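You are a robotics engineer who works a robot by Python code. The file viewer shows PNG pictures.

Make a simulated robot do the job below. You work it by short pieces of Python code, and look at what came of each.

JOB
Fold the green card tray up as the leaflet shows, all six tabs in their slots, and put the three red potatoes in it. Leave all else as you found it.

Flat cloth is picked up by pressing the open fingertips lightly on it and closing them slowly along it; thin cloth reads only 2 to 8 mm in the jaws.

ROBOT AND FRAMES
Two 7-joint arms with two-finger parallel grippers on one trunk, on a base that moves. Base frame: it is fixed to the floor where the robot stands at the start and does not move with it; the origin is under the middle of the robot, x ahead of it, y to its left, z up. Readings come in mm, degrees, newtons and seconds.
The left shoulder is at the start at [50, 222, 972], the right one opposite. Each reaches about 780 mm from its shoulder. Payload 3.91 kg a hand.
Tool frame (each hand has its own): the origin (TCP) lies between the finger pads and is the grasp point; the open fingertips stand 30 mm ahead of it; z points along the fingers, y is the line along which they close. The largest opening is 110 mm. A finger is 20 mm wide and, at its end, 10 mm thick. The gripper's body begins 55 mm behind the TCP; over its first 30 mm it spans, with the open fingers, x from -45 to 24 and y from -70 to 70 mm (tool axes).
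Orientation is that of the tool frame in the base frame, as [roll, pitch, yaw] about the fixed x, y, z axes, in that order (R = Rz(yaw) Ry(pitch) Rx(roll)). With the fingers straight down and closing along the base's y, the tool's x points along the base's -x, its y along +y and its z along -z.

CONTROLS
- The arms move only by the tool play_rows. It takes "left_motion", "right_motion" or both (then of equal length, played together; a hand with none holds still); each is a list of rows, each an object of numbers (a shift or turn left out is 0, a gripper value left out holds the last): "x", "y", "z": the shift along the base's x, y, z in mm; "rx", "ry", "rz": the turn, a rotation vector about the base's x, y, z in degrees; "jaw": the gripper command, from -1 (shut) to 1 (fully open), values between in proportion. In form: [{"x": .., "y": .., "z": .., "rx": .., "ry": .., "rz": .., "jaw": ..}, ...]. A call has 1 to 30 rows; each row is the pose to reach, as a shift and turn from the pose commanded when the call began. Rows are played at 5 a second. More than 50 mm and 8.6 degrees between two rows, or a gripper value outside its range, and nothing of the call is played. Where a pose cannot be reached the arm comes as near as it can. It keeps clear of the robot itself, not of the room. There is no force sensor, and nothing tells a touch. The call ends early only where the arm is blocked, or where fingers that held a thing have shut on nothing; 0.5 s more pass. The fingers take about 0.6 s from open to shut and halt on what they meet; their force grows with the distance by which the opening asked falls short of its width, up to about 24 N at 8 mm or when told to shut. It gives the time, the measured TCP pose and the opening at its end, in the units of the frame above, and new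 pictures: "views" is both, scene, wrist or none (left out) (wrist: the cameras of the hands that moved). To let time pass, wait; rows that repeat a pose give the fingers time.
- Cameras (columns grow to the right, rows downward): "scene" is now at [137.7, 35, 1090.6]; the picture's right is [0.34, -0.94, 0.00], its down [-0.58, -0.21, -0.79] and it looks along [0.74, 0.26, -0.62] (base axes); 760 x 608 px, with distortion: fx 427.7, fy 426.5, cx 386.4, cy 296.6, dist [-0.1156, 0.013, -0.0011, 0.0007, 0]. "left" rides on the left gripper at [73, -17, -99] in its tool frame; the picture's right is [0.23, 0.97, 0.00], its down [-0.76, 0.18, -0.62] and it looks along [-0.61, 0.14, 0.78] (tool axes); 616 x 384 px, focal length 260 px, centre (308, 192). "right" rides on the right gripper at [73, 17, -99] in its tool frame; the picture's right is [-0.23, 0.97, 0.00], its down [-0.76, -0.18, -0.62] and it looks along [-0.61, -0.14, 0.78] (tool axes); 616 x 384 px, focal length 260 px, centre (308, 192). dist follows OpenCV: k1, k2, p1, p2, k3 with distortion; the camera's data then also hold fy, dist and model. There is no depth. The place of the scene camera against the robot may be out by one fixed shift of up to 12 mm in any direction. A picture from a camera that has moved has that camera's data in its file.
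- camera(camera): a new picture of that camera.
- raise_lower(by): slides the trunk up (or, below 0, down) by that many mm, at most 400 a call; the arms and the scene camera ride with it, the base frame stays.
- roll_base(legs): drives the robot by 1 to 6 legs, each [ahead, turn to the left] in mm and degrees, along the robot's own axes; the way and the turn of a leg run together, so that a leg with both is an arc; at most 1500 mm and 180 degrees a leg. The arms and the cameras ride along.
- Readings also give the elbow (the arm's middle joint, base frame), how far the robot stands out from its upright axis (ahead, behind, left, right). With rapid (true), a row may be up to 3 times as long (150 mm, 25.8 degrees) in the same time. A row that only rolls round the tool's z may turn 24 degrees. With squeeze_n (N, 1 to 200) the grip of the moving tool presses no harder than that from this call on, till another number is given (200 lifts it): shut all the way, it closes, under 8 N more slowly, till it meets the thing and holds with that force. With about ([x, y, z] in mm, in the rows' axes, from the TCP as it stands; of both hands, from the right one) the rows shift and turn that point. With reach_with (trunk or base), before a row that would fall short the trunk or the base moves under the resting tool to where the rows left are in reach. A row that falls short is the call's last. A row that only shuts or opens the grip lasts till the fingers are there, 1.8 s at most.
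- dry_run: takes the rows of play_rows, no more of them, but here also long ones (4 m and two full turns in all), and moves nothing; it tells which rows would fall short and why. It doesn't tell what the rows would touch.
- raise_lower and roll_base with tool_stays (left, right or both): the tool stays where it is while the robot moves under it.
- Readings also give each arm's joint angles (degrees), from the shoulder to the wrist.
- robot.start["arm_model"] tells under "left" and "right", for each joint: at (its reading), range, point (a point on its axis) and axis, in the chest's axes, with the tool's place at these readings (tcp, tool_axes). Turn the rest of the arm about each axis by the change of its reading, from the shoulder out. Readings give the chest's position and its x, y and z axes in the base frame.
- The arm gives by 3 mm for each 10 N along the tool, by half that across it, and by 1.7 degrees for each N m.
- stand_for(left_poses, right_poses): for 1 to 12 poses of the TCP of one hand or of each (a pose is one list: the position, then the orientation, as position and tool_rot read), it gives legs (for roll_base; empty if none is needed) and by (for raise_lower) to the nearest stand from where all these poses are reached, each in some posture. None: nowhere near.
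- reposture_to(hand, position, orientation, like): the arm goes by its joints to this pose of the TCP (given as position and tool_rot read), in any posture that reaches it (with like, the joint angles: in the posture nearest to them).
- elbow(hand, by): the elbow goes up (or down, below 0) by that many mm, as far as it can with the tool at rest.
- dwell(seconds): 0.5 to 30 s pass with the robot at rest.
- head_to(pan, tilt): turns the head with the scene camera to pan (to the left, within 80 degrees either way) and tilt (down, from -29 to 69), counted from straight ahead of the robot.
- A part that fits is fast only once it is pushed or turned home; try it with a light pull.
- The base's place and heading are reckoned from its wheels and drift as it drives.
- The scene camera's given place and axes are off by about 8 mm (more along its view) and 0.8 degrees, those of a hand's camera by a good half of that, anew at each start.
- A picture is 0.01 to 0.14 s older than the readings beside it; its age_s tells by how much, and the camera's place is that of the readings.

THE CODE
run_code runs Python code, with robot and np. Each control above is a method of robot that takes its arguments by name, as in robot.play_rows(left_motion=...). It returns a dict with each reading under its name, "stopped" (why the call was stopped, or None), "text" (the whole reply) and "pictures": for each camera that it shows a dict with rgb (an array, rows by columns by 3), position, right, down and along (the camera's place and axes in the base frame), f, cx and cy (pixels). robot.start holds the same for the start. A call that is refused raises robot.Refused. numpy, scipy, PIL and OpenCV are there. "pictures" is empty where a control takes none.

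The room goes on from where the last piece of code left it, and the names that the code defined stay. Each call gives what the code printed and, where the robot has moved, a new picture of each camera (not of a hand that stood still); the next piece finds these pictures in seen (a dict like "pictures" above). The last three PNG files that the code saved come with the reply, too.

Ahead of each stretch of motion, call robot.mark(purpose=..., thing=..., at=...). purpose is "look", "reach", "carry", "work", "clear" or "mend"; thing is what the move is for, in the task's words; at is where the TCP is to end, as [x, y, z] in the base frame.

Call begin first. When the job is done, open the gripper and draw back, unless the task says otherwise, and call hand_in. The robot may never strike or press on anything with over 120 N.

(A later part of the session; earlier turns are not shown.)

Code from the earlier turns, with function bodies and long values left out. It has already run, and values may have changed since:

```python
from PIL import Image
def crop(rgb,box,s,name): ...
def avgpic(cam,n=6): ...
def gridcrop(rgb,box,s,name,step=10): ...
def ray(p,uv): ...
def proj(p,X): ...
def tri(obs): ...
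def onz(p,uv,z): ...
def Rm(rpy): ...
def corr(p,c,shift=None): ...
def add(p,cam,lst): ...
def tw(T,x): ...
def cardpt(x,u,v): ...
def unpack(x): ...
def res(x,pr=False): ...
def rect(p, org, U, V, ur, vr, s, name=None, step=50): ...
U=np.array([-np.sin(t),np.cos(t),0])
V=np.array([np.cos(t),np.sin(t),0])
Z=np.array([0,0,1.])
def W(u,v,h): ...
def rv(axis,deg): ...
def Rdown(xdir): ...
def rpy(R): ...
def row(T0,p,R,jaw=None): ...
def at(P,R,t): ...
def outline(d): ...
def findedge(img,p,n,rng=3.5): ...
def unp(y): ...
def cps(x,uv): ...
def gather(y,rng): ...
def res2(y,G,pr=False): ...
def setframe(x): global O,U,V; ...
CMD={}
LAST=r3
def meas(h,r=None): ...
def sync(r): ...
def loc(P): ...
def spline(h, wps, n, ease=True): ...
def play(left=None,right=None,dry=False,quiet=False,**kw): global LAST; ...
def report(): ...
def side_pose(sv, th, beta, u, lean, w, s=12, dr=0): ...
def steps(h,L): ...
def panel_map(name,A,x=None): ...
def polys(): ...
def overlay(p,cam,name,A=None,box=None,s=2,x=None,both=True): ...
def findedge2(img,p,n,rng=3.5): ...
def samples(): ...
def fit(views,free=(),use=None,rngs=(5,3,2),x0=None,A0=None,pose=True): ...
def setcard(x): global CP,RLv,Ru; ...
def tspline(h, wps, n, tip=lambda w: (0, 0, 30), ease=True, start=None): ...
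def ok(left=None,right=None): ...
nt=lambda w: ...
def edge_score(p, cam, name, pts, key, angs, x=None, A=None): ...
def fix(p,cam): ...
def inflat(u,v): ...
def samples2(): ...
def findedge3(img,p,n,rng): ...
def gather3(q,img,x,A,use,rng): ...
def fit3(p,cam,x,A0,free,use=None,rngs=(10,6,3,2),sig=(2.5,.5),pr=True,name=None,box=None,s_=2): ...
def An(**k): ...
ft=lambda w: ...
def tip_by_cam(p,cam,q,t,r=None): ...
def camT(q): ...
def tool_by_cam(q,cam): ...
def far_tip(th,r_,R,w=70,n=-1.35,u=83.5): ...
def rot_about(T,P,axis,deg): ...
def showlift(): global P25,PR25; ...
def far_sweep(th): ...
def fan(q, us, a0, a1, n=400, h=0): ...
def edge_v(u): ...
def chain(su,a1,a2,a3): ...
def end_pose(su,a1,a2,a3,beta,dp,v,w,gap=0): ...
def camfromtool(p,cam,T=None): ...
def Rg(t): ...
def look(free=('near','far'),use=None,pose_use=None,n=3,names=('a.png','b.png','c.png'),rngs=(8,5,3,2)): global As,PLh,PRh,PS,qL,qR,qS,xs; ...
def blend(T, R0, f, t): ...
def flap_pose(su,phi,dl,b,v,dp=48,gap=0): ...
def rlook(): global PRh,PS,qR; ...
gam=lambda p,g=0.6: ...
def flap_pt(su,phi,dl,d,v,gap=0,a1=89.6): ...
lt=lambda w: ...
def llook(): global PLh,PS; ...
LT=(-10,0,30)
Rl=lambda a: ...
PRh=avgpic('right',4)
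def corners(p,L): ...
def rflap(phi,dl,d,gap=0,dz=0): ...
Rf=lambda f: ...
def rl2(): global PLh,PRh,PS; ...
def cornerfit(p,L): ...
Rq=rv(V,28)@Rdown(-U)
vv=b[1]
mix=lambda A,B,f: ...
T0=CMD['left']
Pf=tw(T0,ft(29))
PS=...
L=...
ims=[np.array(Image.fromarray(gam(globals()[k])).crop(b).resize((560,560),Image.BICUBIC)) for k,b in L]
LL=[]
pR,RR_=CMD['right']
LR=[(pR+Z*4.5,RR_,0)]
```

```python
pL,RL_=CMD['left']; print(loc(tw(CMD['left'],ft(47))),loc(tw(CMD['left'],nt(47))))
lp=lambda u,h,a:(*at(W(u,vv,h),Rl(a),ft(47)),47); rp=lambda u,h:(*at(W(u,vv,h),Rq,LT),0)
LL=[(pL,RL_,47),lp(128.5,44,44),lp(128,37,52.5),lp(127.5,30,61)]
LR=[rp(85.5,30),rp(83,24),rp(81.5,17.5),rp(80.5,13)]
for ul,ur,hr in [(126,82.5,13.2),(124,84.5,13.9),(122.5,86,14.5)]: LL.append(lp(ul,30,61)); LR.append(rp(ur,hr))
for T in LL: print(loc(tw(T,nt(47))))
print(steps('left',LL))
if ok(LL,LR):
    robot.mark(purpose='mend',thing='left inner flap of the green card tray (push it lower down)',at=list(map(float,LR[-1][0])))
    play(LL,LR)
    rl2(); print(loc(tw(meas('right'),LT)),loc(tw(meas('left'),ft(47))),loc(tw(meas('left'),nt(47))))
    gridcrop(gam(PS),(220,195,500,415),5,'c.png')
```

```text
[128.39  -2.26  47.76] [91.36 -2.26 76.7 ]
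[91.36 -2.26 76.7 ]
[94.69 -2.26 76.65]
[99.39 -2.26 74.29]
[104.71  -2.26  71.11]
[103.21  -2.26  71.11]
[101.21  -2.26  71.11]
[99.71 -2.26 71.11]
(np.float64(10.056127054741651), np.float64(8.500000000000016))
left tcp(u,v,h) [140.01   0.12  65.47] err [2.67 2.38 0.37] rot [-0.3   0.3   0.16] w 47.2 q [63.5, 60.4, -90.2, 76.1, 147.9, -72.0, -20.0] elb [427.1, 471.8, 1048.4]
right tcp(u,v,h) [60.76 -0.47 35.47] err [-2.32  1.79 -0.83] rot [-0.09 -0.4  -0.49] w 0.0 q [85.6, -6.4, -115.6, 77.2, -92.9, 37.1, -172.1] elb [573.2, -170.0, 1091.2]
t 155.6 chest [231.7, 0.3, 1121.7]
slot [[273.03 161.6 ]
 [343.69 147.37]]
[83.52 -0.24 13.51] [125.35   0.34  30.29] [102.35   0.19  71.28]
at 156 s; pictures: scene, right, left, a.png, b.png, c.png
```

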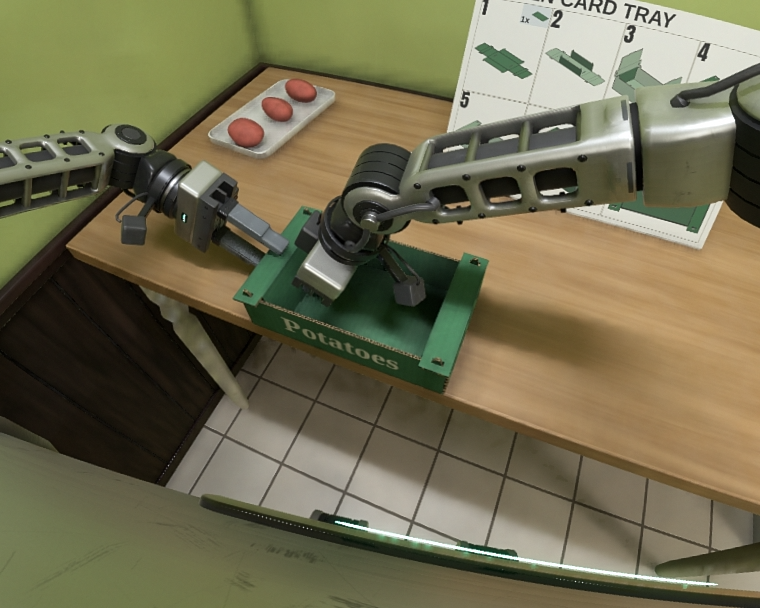

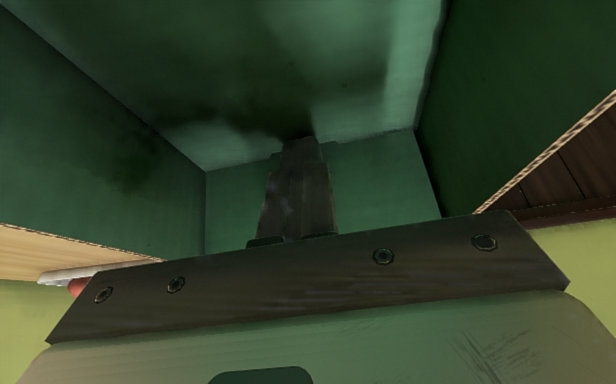

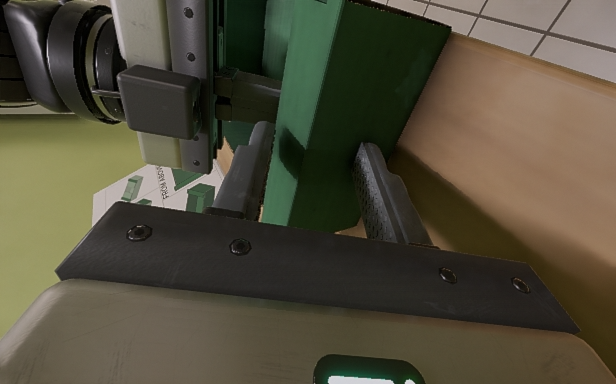

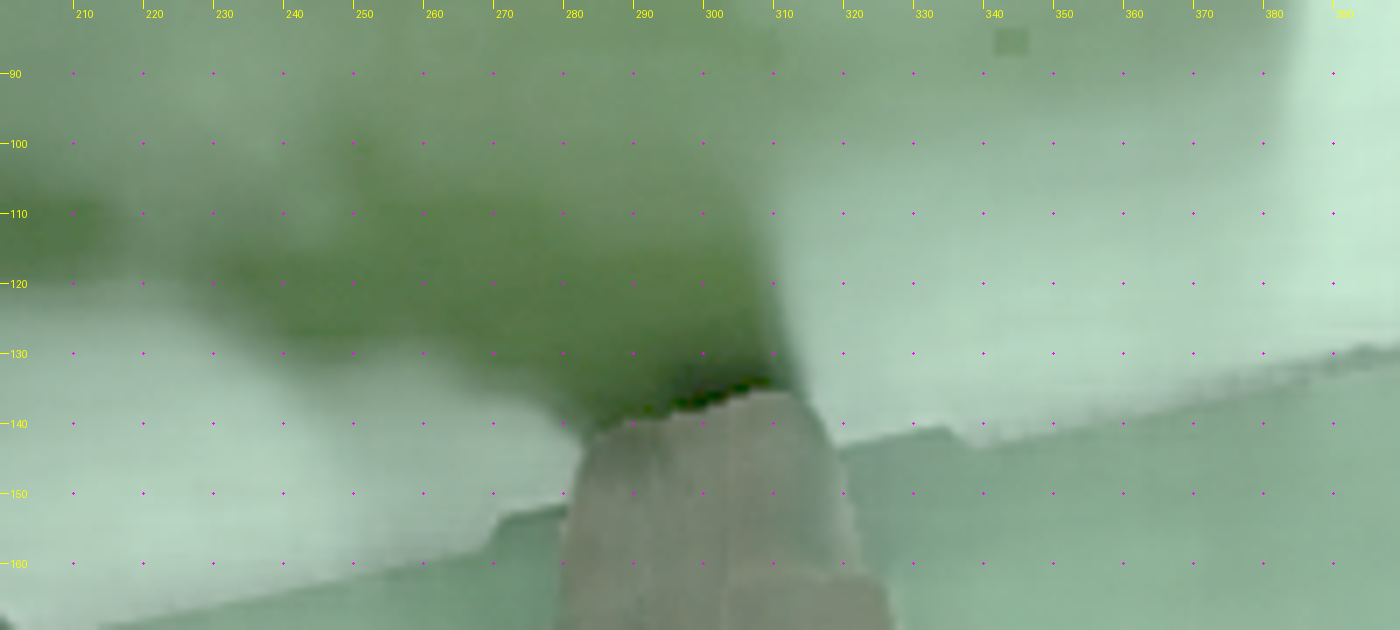

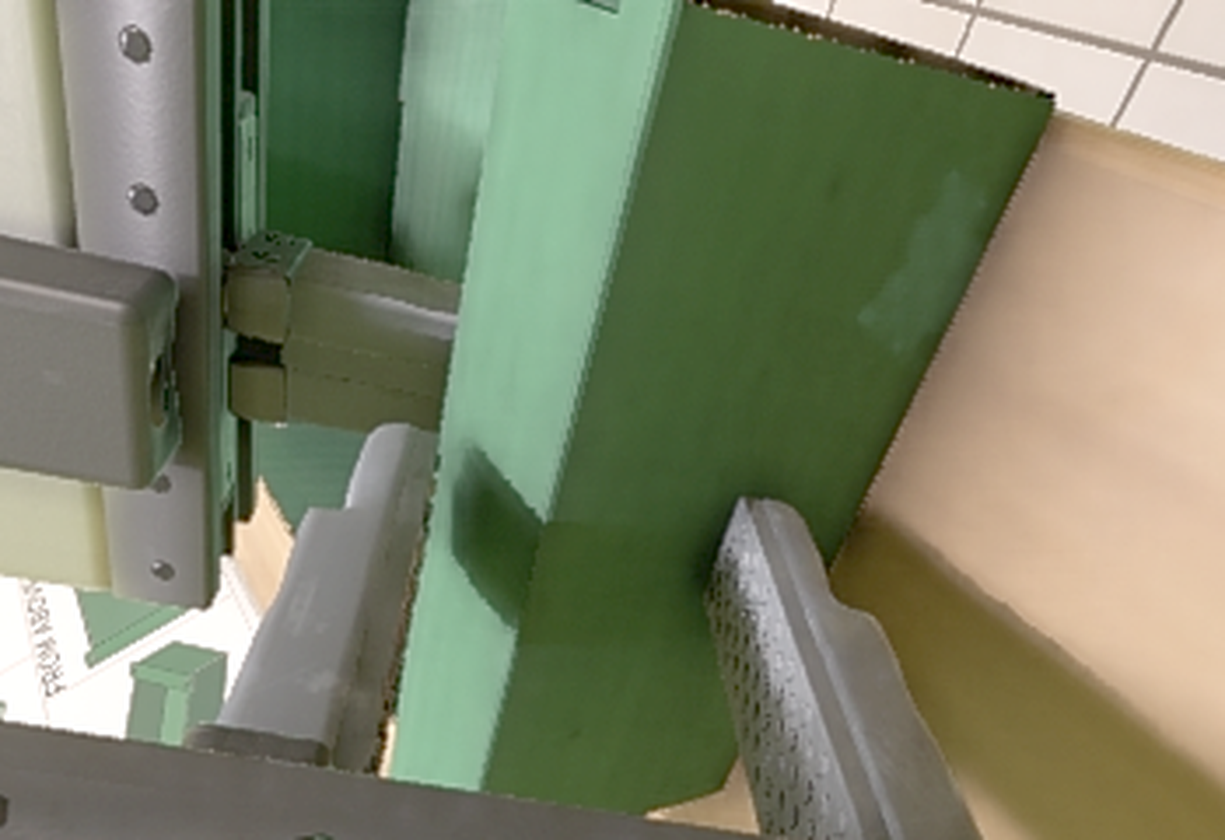

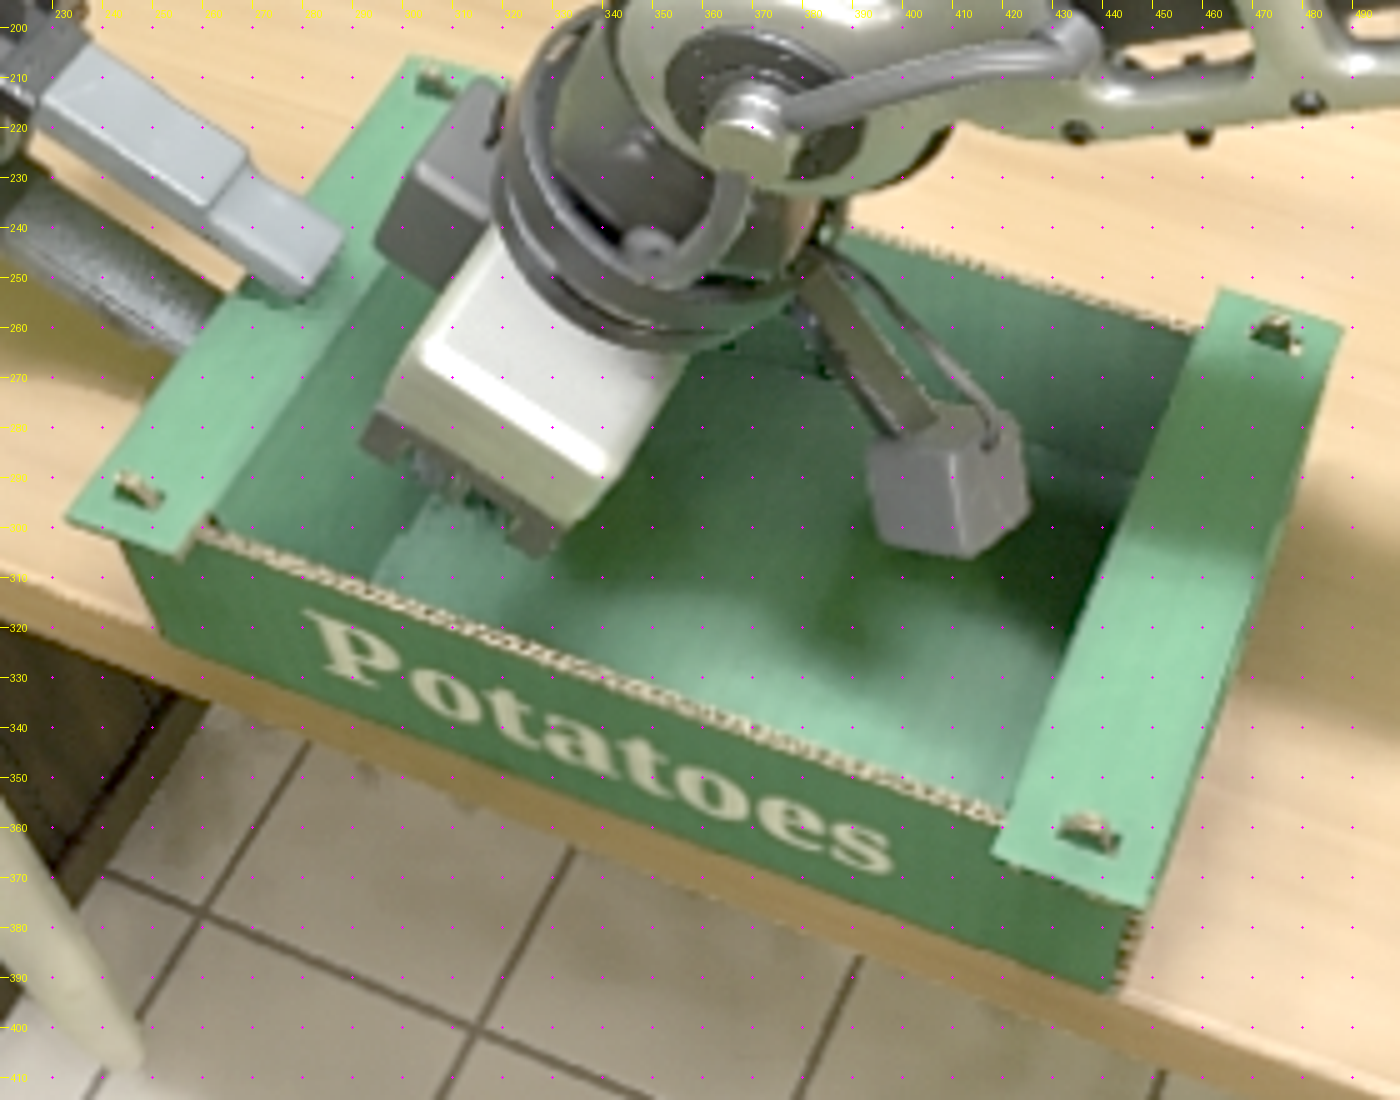

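```python
LL=[lp(u,30,61) for u in (120.5,118.5,116.5)]; LR=[rp(u,h) for u,h in ((86.4,14.9),(86.7,15.2),(87,15.4))]
if ok(LL,LR):
    robot.mark(purpose='work',thing='left inner flap of the green card tray (push its tab to the slot)',at=list(map(float,LR[-1][0])))
    play(LL,LR)
    rl2(); print(loc(tw(meas('right'),LT)),loc(tw(meas('left'),ft(47))),loc(tw(meas('left'),nt(47))))
    gridcrop(gam(PRh,0.4),(230,110,390,185),8.5,'a.png'); gridcrop(gam(PS),(220,195,500,415),5,'c.png')
```

```text
left tcp(u,v,h) [131.91  -2.44  64.37] err [ 0.56 -0.18 -0.73] rot [-0.1   0.    0.06] w 46.9 q [63.2, 60.3, -90.1, 77.5, 147.7, -70.8, -19.4] elb [427.1, 471.8, 1048.4]
right tcp(u,v,h) [64.06 -2.41 37.77] err [-0.02 -0.15  0.57] rot [-0.09 -0.2  -0.39] w 0.0 q [85.5, -6.8, -115.5, 76.7, -92.7, 37.1, -172.3] elb [572.0, -168.4, 1088.7]
t 156.5 chest [231.7, 0.3, 1121.7]
slot [[270.24 158.93]
 [341.23 144.84]]
[86.9  -2.22 15.89] [117.06  -2.37  29.27] [94.28 -2.41 70.38]
at 157 s; pictures: scene, left, b.png, a.png, c.png
```

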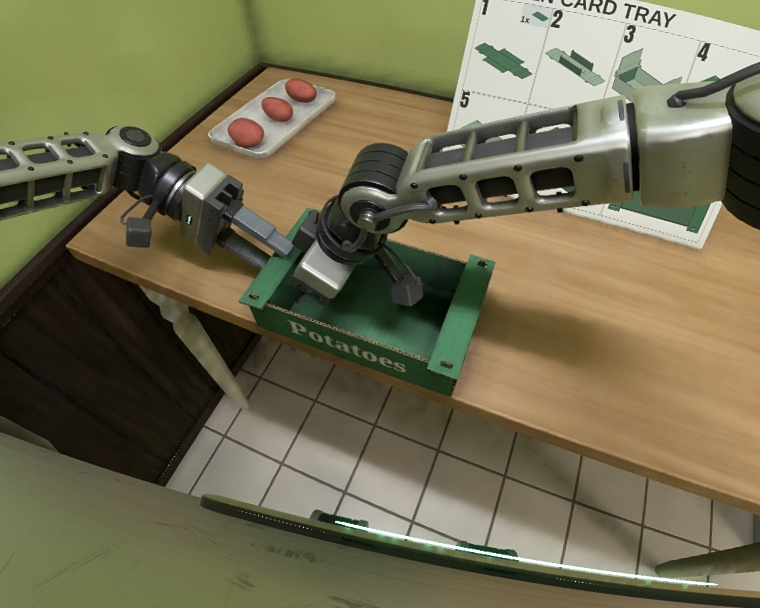

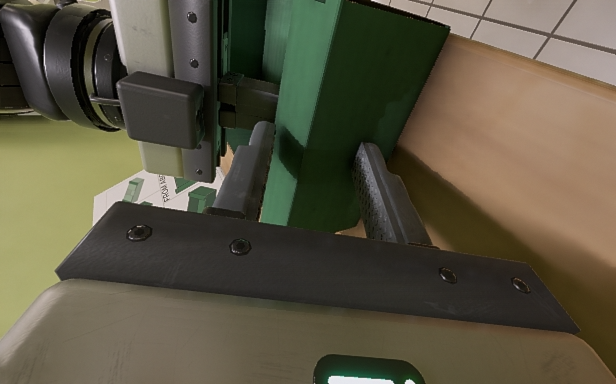

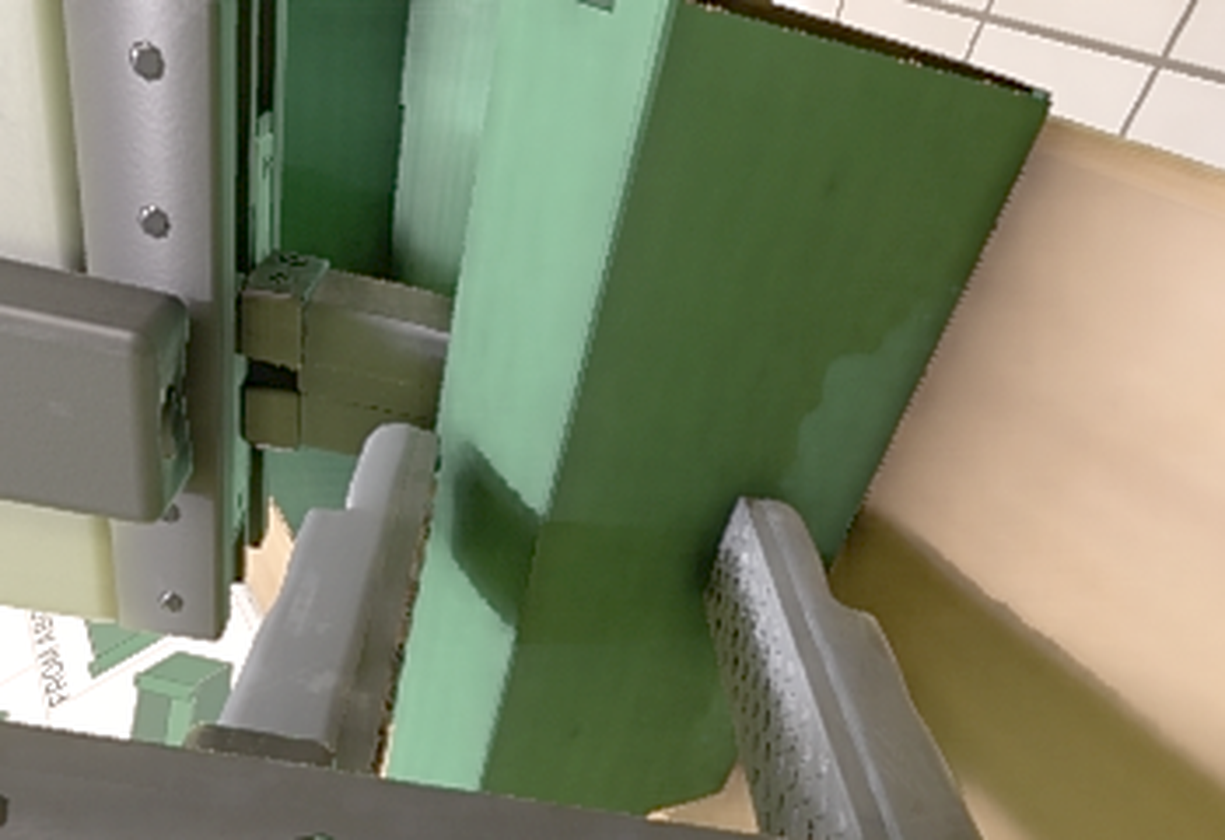

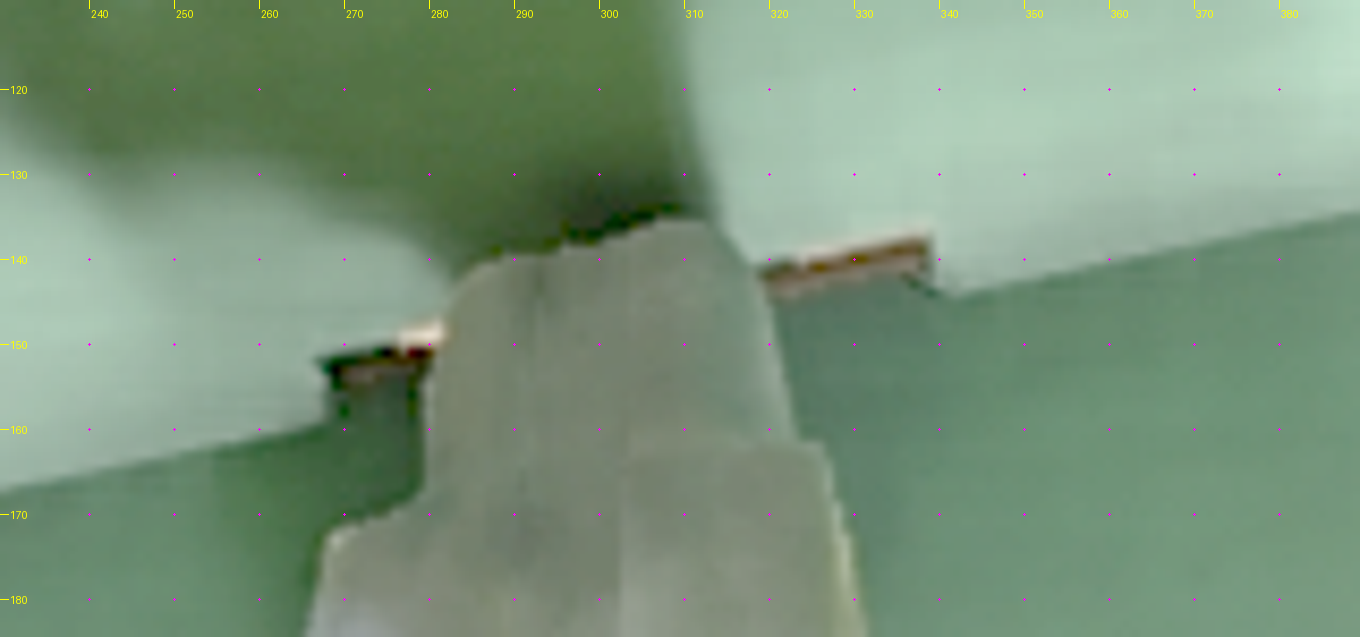

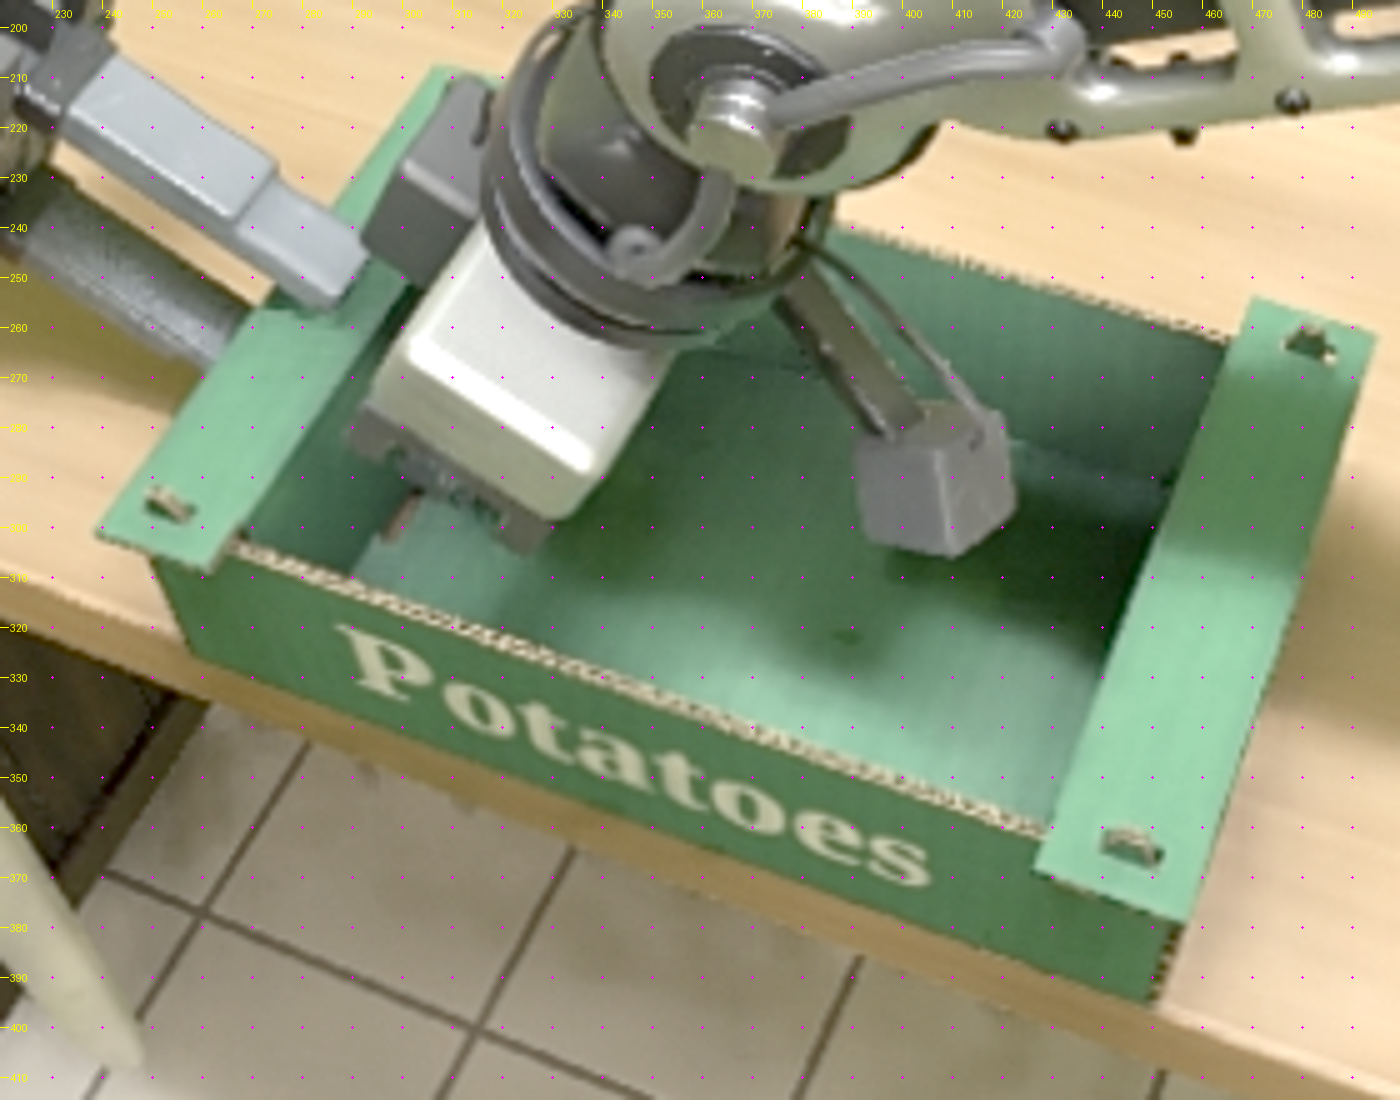

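```python
LL=[lp(116.5,29,60),lp(116.5,28.5,59)]; LR=[rp(85.8,14.8),rp(85,14.3)]
if ok(LL,LR):
    robot.mark(purpose='work',thing='left inner flap of the green card tray (seat its tab in the slot)',at=list(map(float,LR[-1][0])))
    play(LL,LR)
    rl2(); print(loc(tw(meas('right'),LT)),loc(tw(meas('left'),ft(47))),loc(tw(meas('left'),nt(47))))
    gridcrop(gam(PRh,0.4),(230,110,390,185),8.5,'a.png'); gridcrop(gam(PS),(220,195,360,335),9,'c.png')
```

```text
left tcp(u,v,h) [130.92  -2.26  64.67] err [0.81 0.   0.57] rot [-0.1   0.2   0.06] w 46.4 q [64.1, 60.6, -90.6, 78.9, 145.6, -69.3, -17.7] elb [427.7, 474.7, 1050.0]
right tcp(u,v,h) [62.61 -2.55 34.07] err [ 0.53 -0.28 -2.03] rot [-0.09 -0.1  -0.39] w 0.0 q [85.4, -6.5, -115.7, 77.1, -93.2, 36.7, -172.0] elb [574.0, -169.3, 1090.5]
t 157.2 chest [231.7, 0.3, 1121.7]
slot [[271.43 161.35]
 [342.31 147.29]]
[85.49 -2.36 12.23] [117.44  -2.18  29.02] [93.09 -2.23 69.23]
at 157 s; pictures: scene, b.png, a.png, c.png
```

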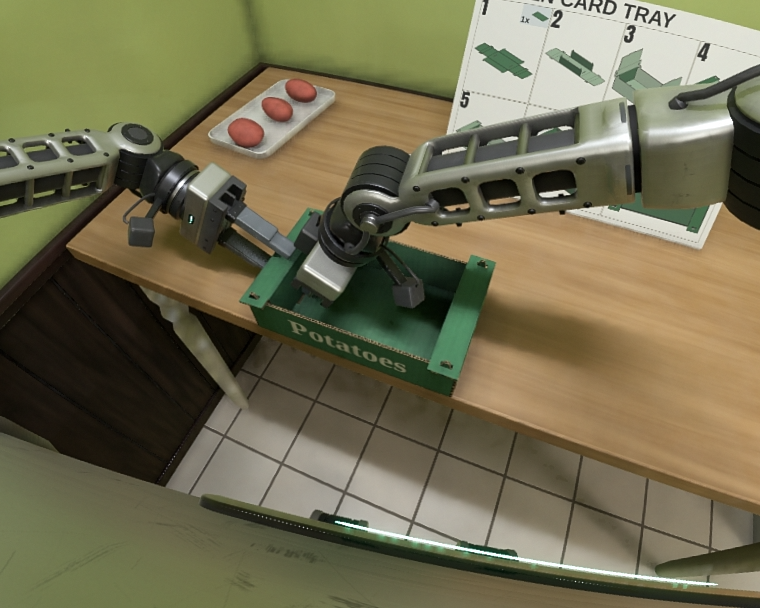

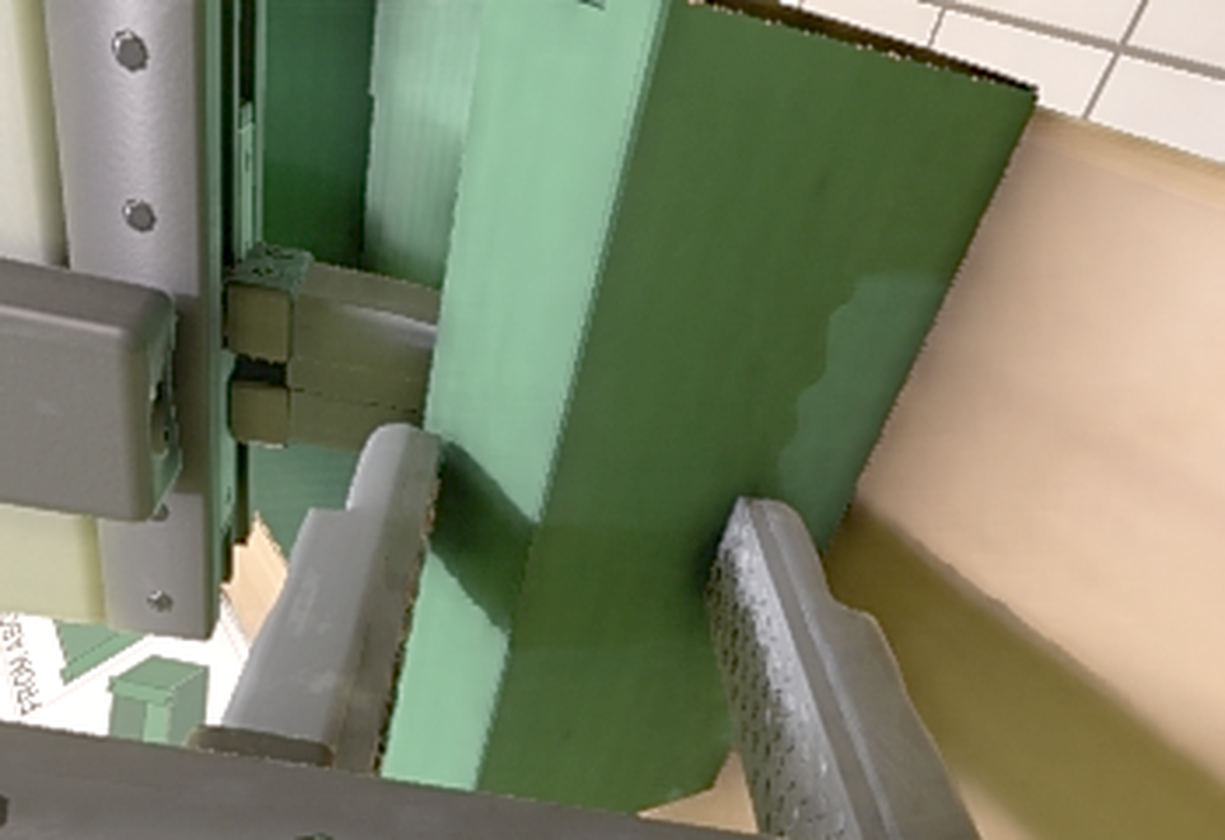

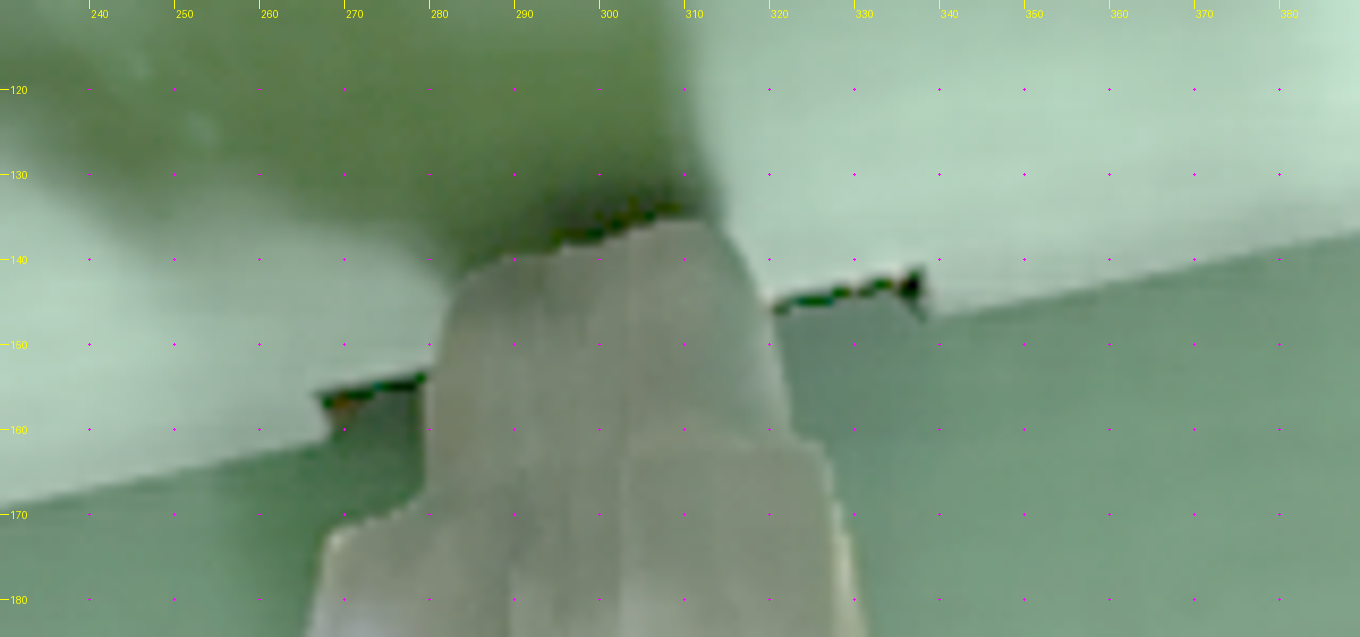

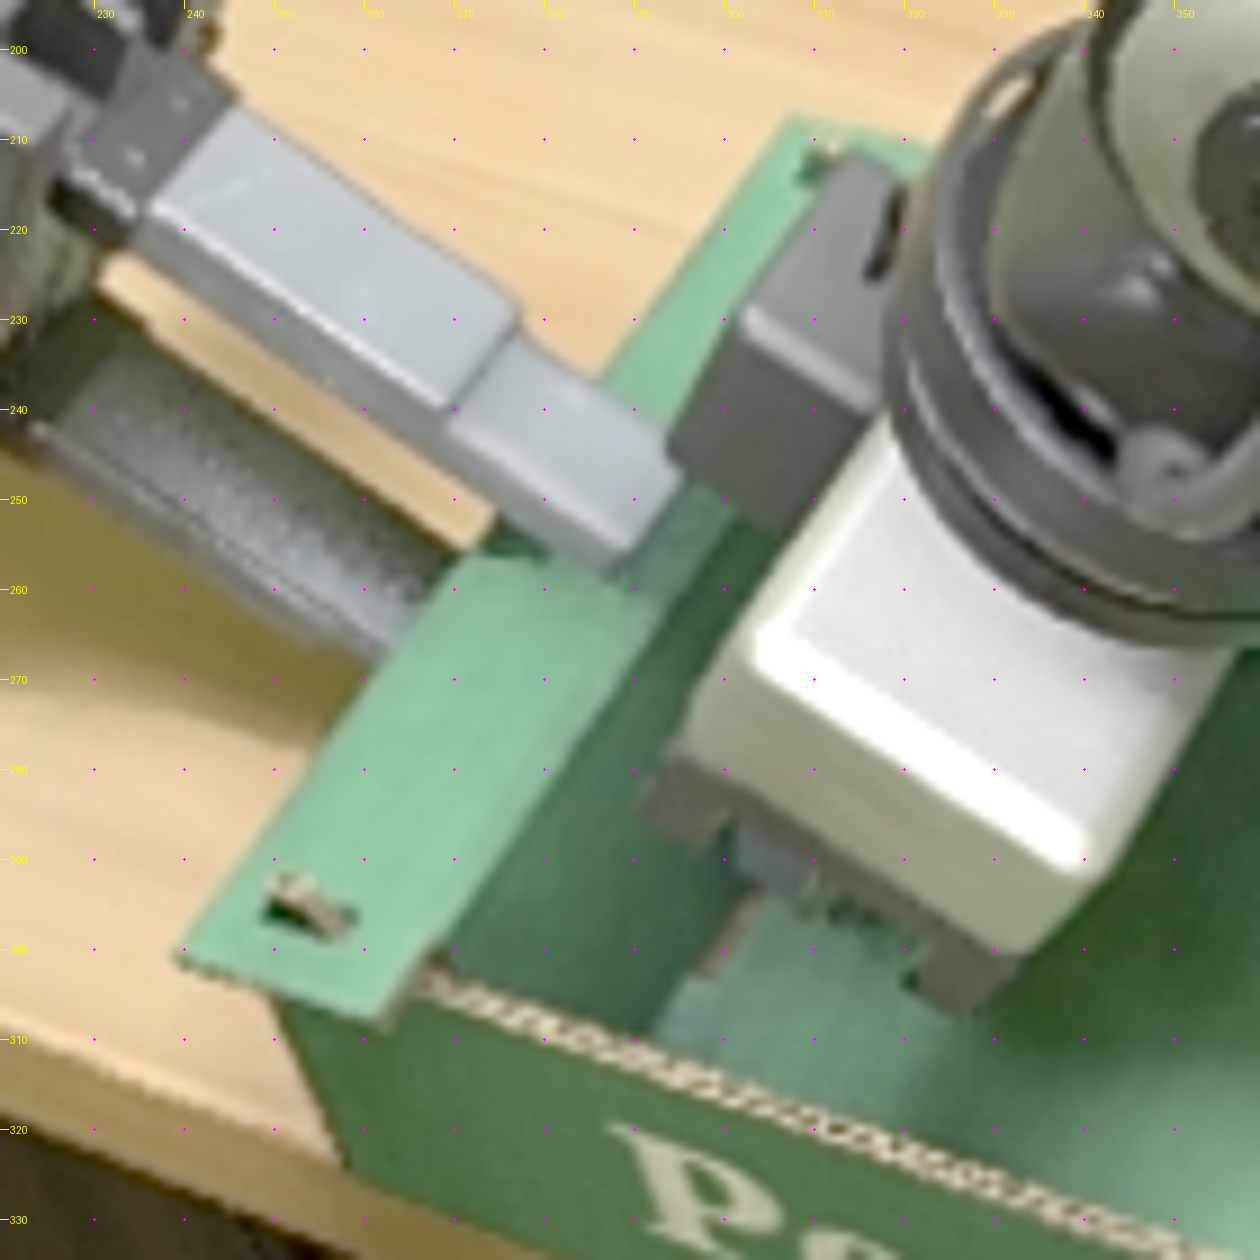

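```python
LL=[lp(116.7,26,58),lp(116.9,23.5,57.5),lp(117,21,57.5)]; LR=[rp(85,13.6),rp(84.9,13.2),rp(84.8,13.2)]
print([loc(tw(T,nt(47))) for T in LL])
if ok(LL,LR):
    robot.mark(purpose='work',thing='left ledge of the green card tray (press the tab into its slot)',at=list(map(float,LL[-1][0])))
    play(LL,LR)
    rl2(); print(loc(tw(meas('right'),LT)),loc(tw(meas('left'),ft(47))),loc(tw(meas('left'),nt(LAST['left_width']))))
    gridcrop(gam(PRh,0.4),(230,110,390,185),8.5,'a.png'); gridcrop(gam(PS),(220,195,360,335),9,'c.png')
```

```text
[array([91.79, -2.26, 65.86]), array([91.65, -2.26, 63.14]), array([91.75, -2.26, 60.64])]
left tcp(u,v,h) [129.92  -0.55  62.57] err [0.25 1.72 5.63] rot [-0.3  -1.2   0.16] w 48.4 q [63.8, 60.4, -90.4, 78.8, 145.4, -69.1, -17.8] elb [428.7, 473.6, 1048.4]
right tcp(u,v,h) [60.95 -2.74 34.17] err [-0.94 -0.48 -0.83] rot [-0.09  0.1  -0.29] w 0.0 q [85.3, -6.5, -115.8, 77.2, -93.3, 36.6, -171.8] elb [571.9, -167.5, 1089.3]
t 158.2 chest [231.1, 0.2, 1121.8]
slot [[270.46 163.32]
 [340.93 149.41]]
[83.9  -2.6  12.41] [116.5   -0.32  26.9 ] [91.71 -0.47 67.66]
at 158 s; pictures: scene, b.png, a.png, c.png
```

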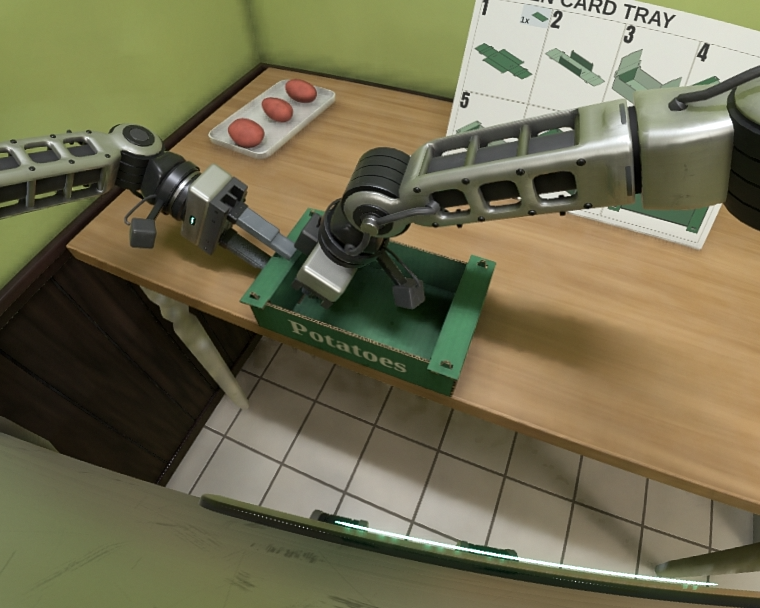

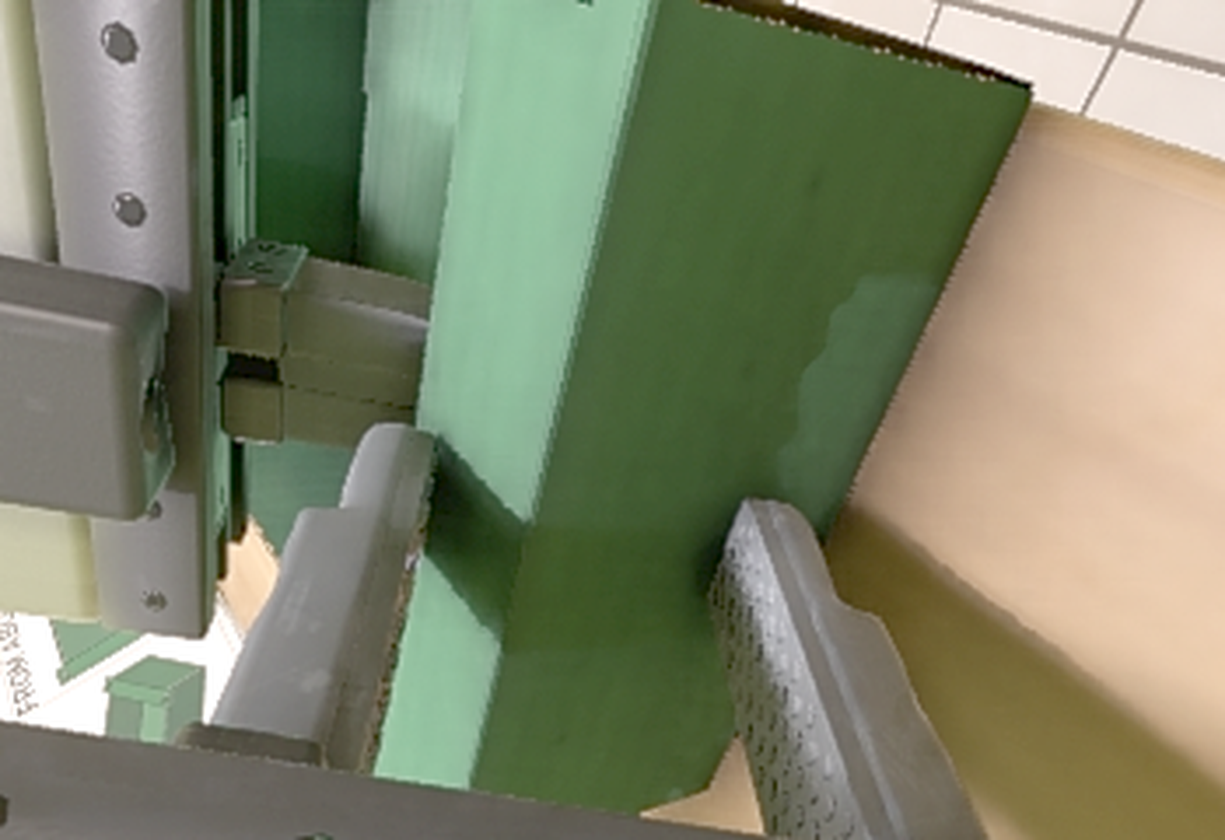

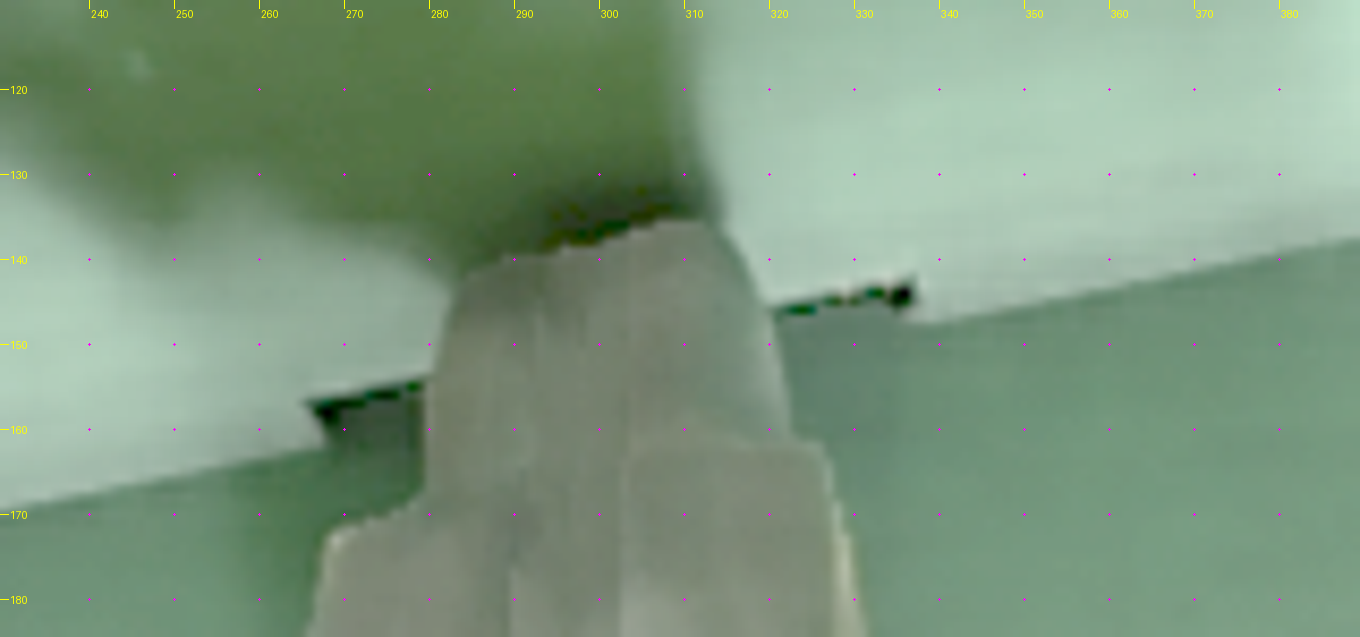

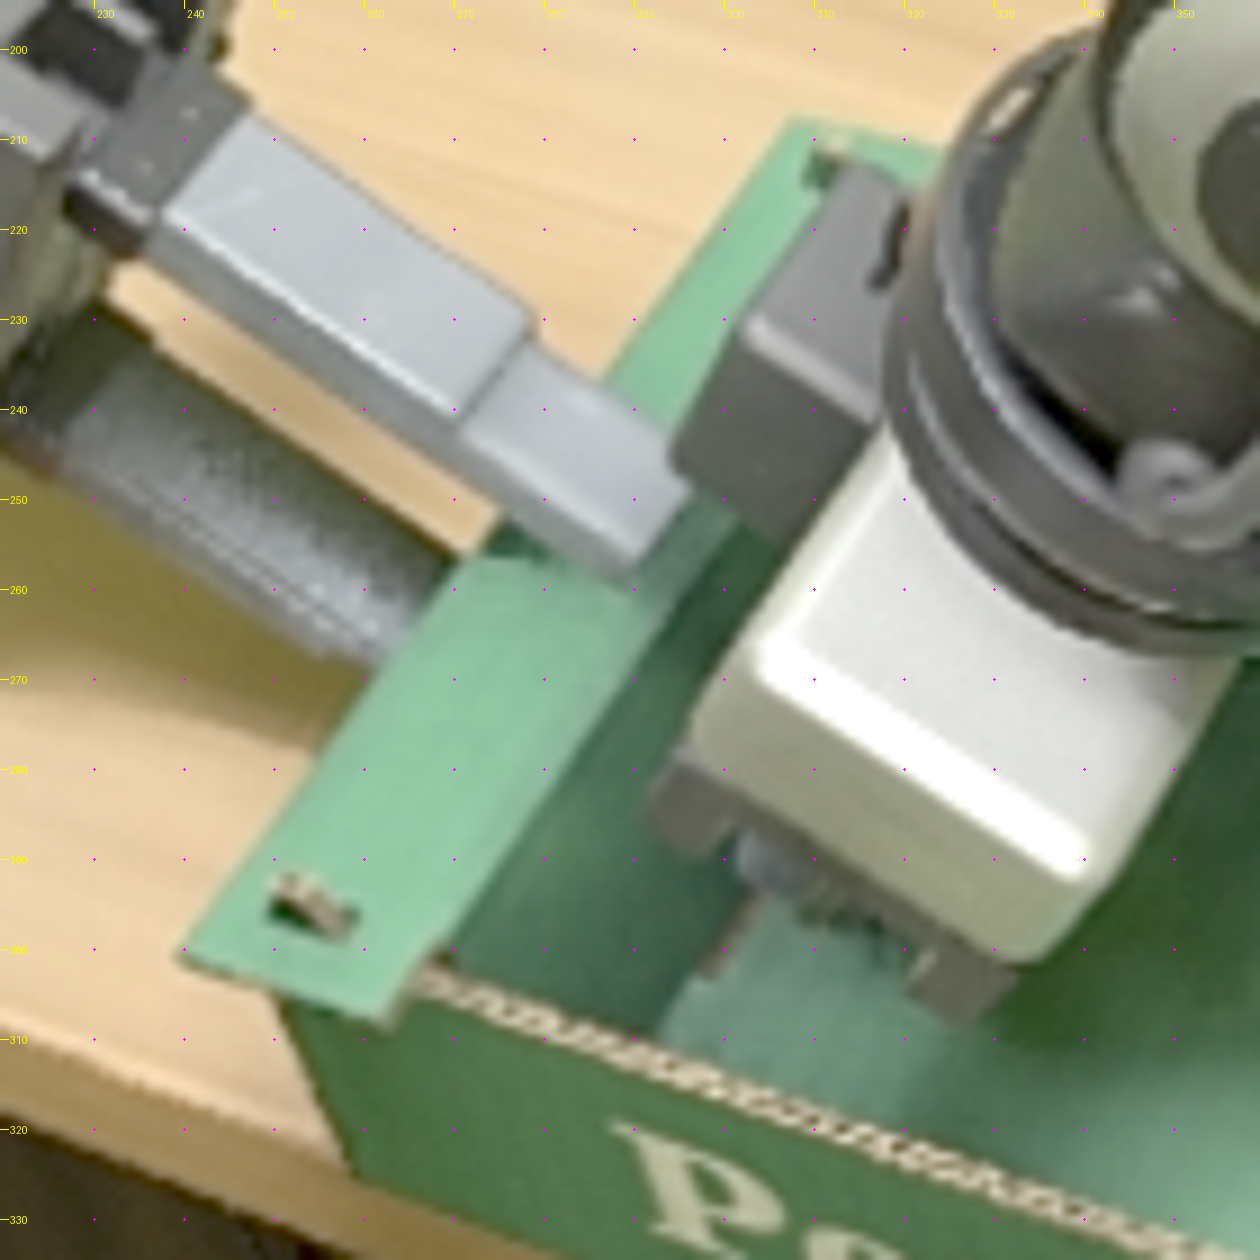

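```python
PR_far=PRh
LL=[lp(116.8,26,58),lp(116.8,28,58.5)]; LR=[rp(84.3,13.2),rp(83.8,13.2)]
if ok(LL,LR):
    robot.mark(purpose='work',thing='left inner flap of the green card tray (seat its tab in the slot)',at=list(map(float,LR[-1][0])))
    play(LL,LR)
    rl2(); print(loc(tw(meas('right'),LT)),loc(tw(meas('left'),ft(47))),loc(tw(meas('left'),nt(LAST['left_width']))))
    gridcrop(gam(PRh,0.4),(230,110,390,185),8.5,'a.png'); gridcrop(gam(PS),(220,195,360,335),9,'c.png')
```

```text
left tcp(u,v,h) [129.3   -2.77  64.17] err [-0.8  -0.51  0.45] rot [-0.1  -0.2   0.06] w 46.9 q [63.8, 60.7, -90.3, 79.5, 145.2, -68.9, -17.3] elb [428.2, 474.8, 1051.7]
right tcp(u,v,h) [59.62 -2.8  34.07] err [-1.27 -0.54 -0.93] rot [-0.18 -0.2  -0.23] w 0.0 q [85.4, -6.2, -115.8, 77.4, -93.3, 36.6, -171.9] elb [574.3, -171.7, 1087.8]
t 158.8 chest [231.7, 0.2, 1121.5]
slot [[273.88 164.78]
 [344.17 151.04]]
[82.45 -2.64 12.19] [115.88  -2.69  28.5 ] [91.49 -2.74 68.62]
at 159 s; pictures: scene, b.png, a.png, c.png
```

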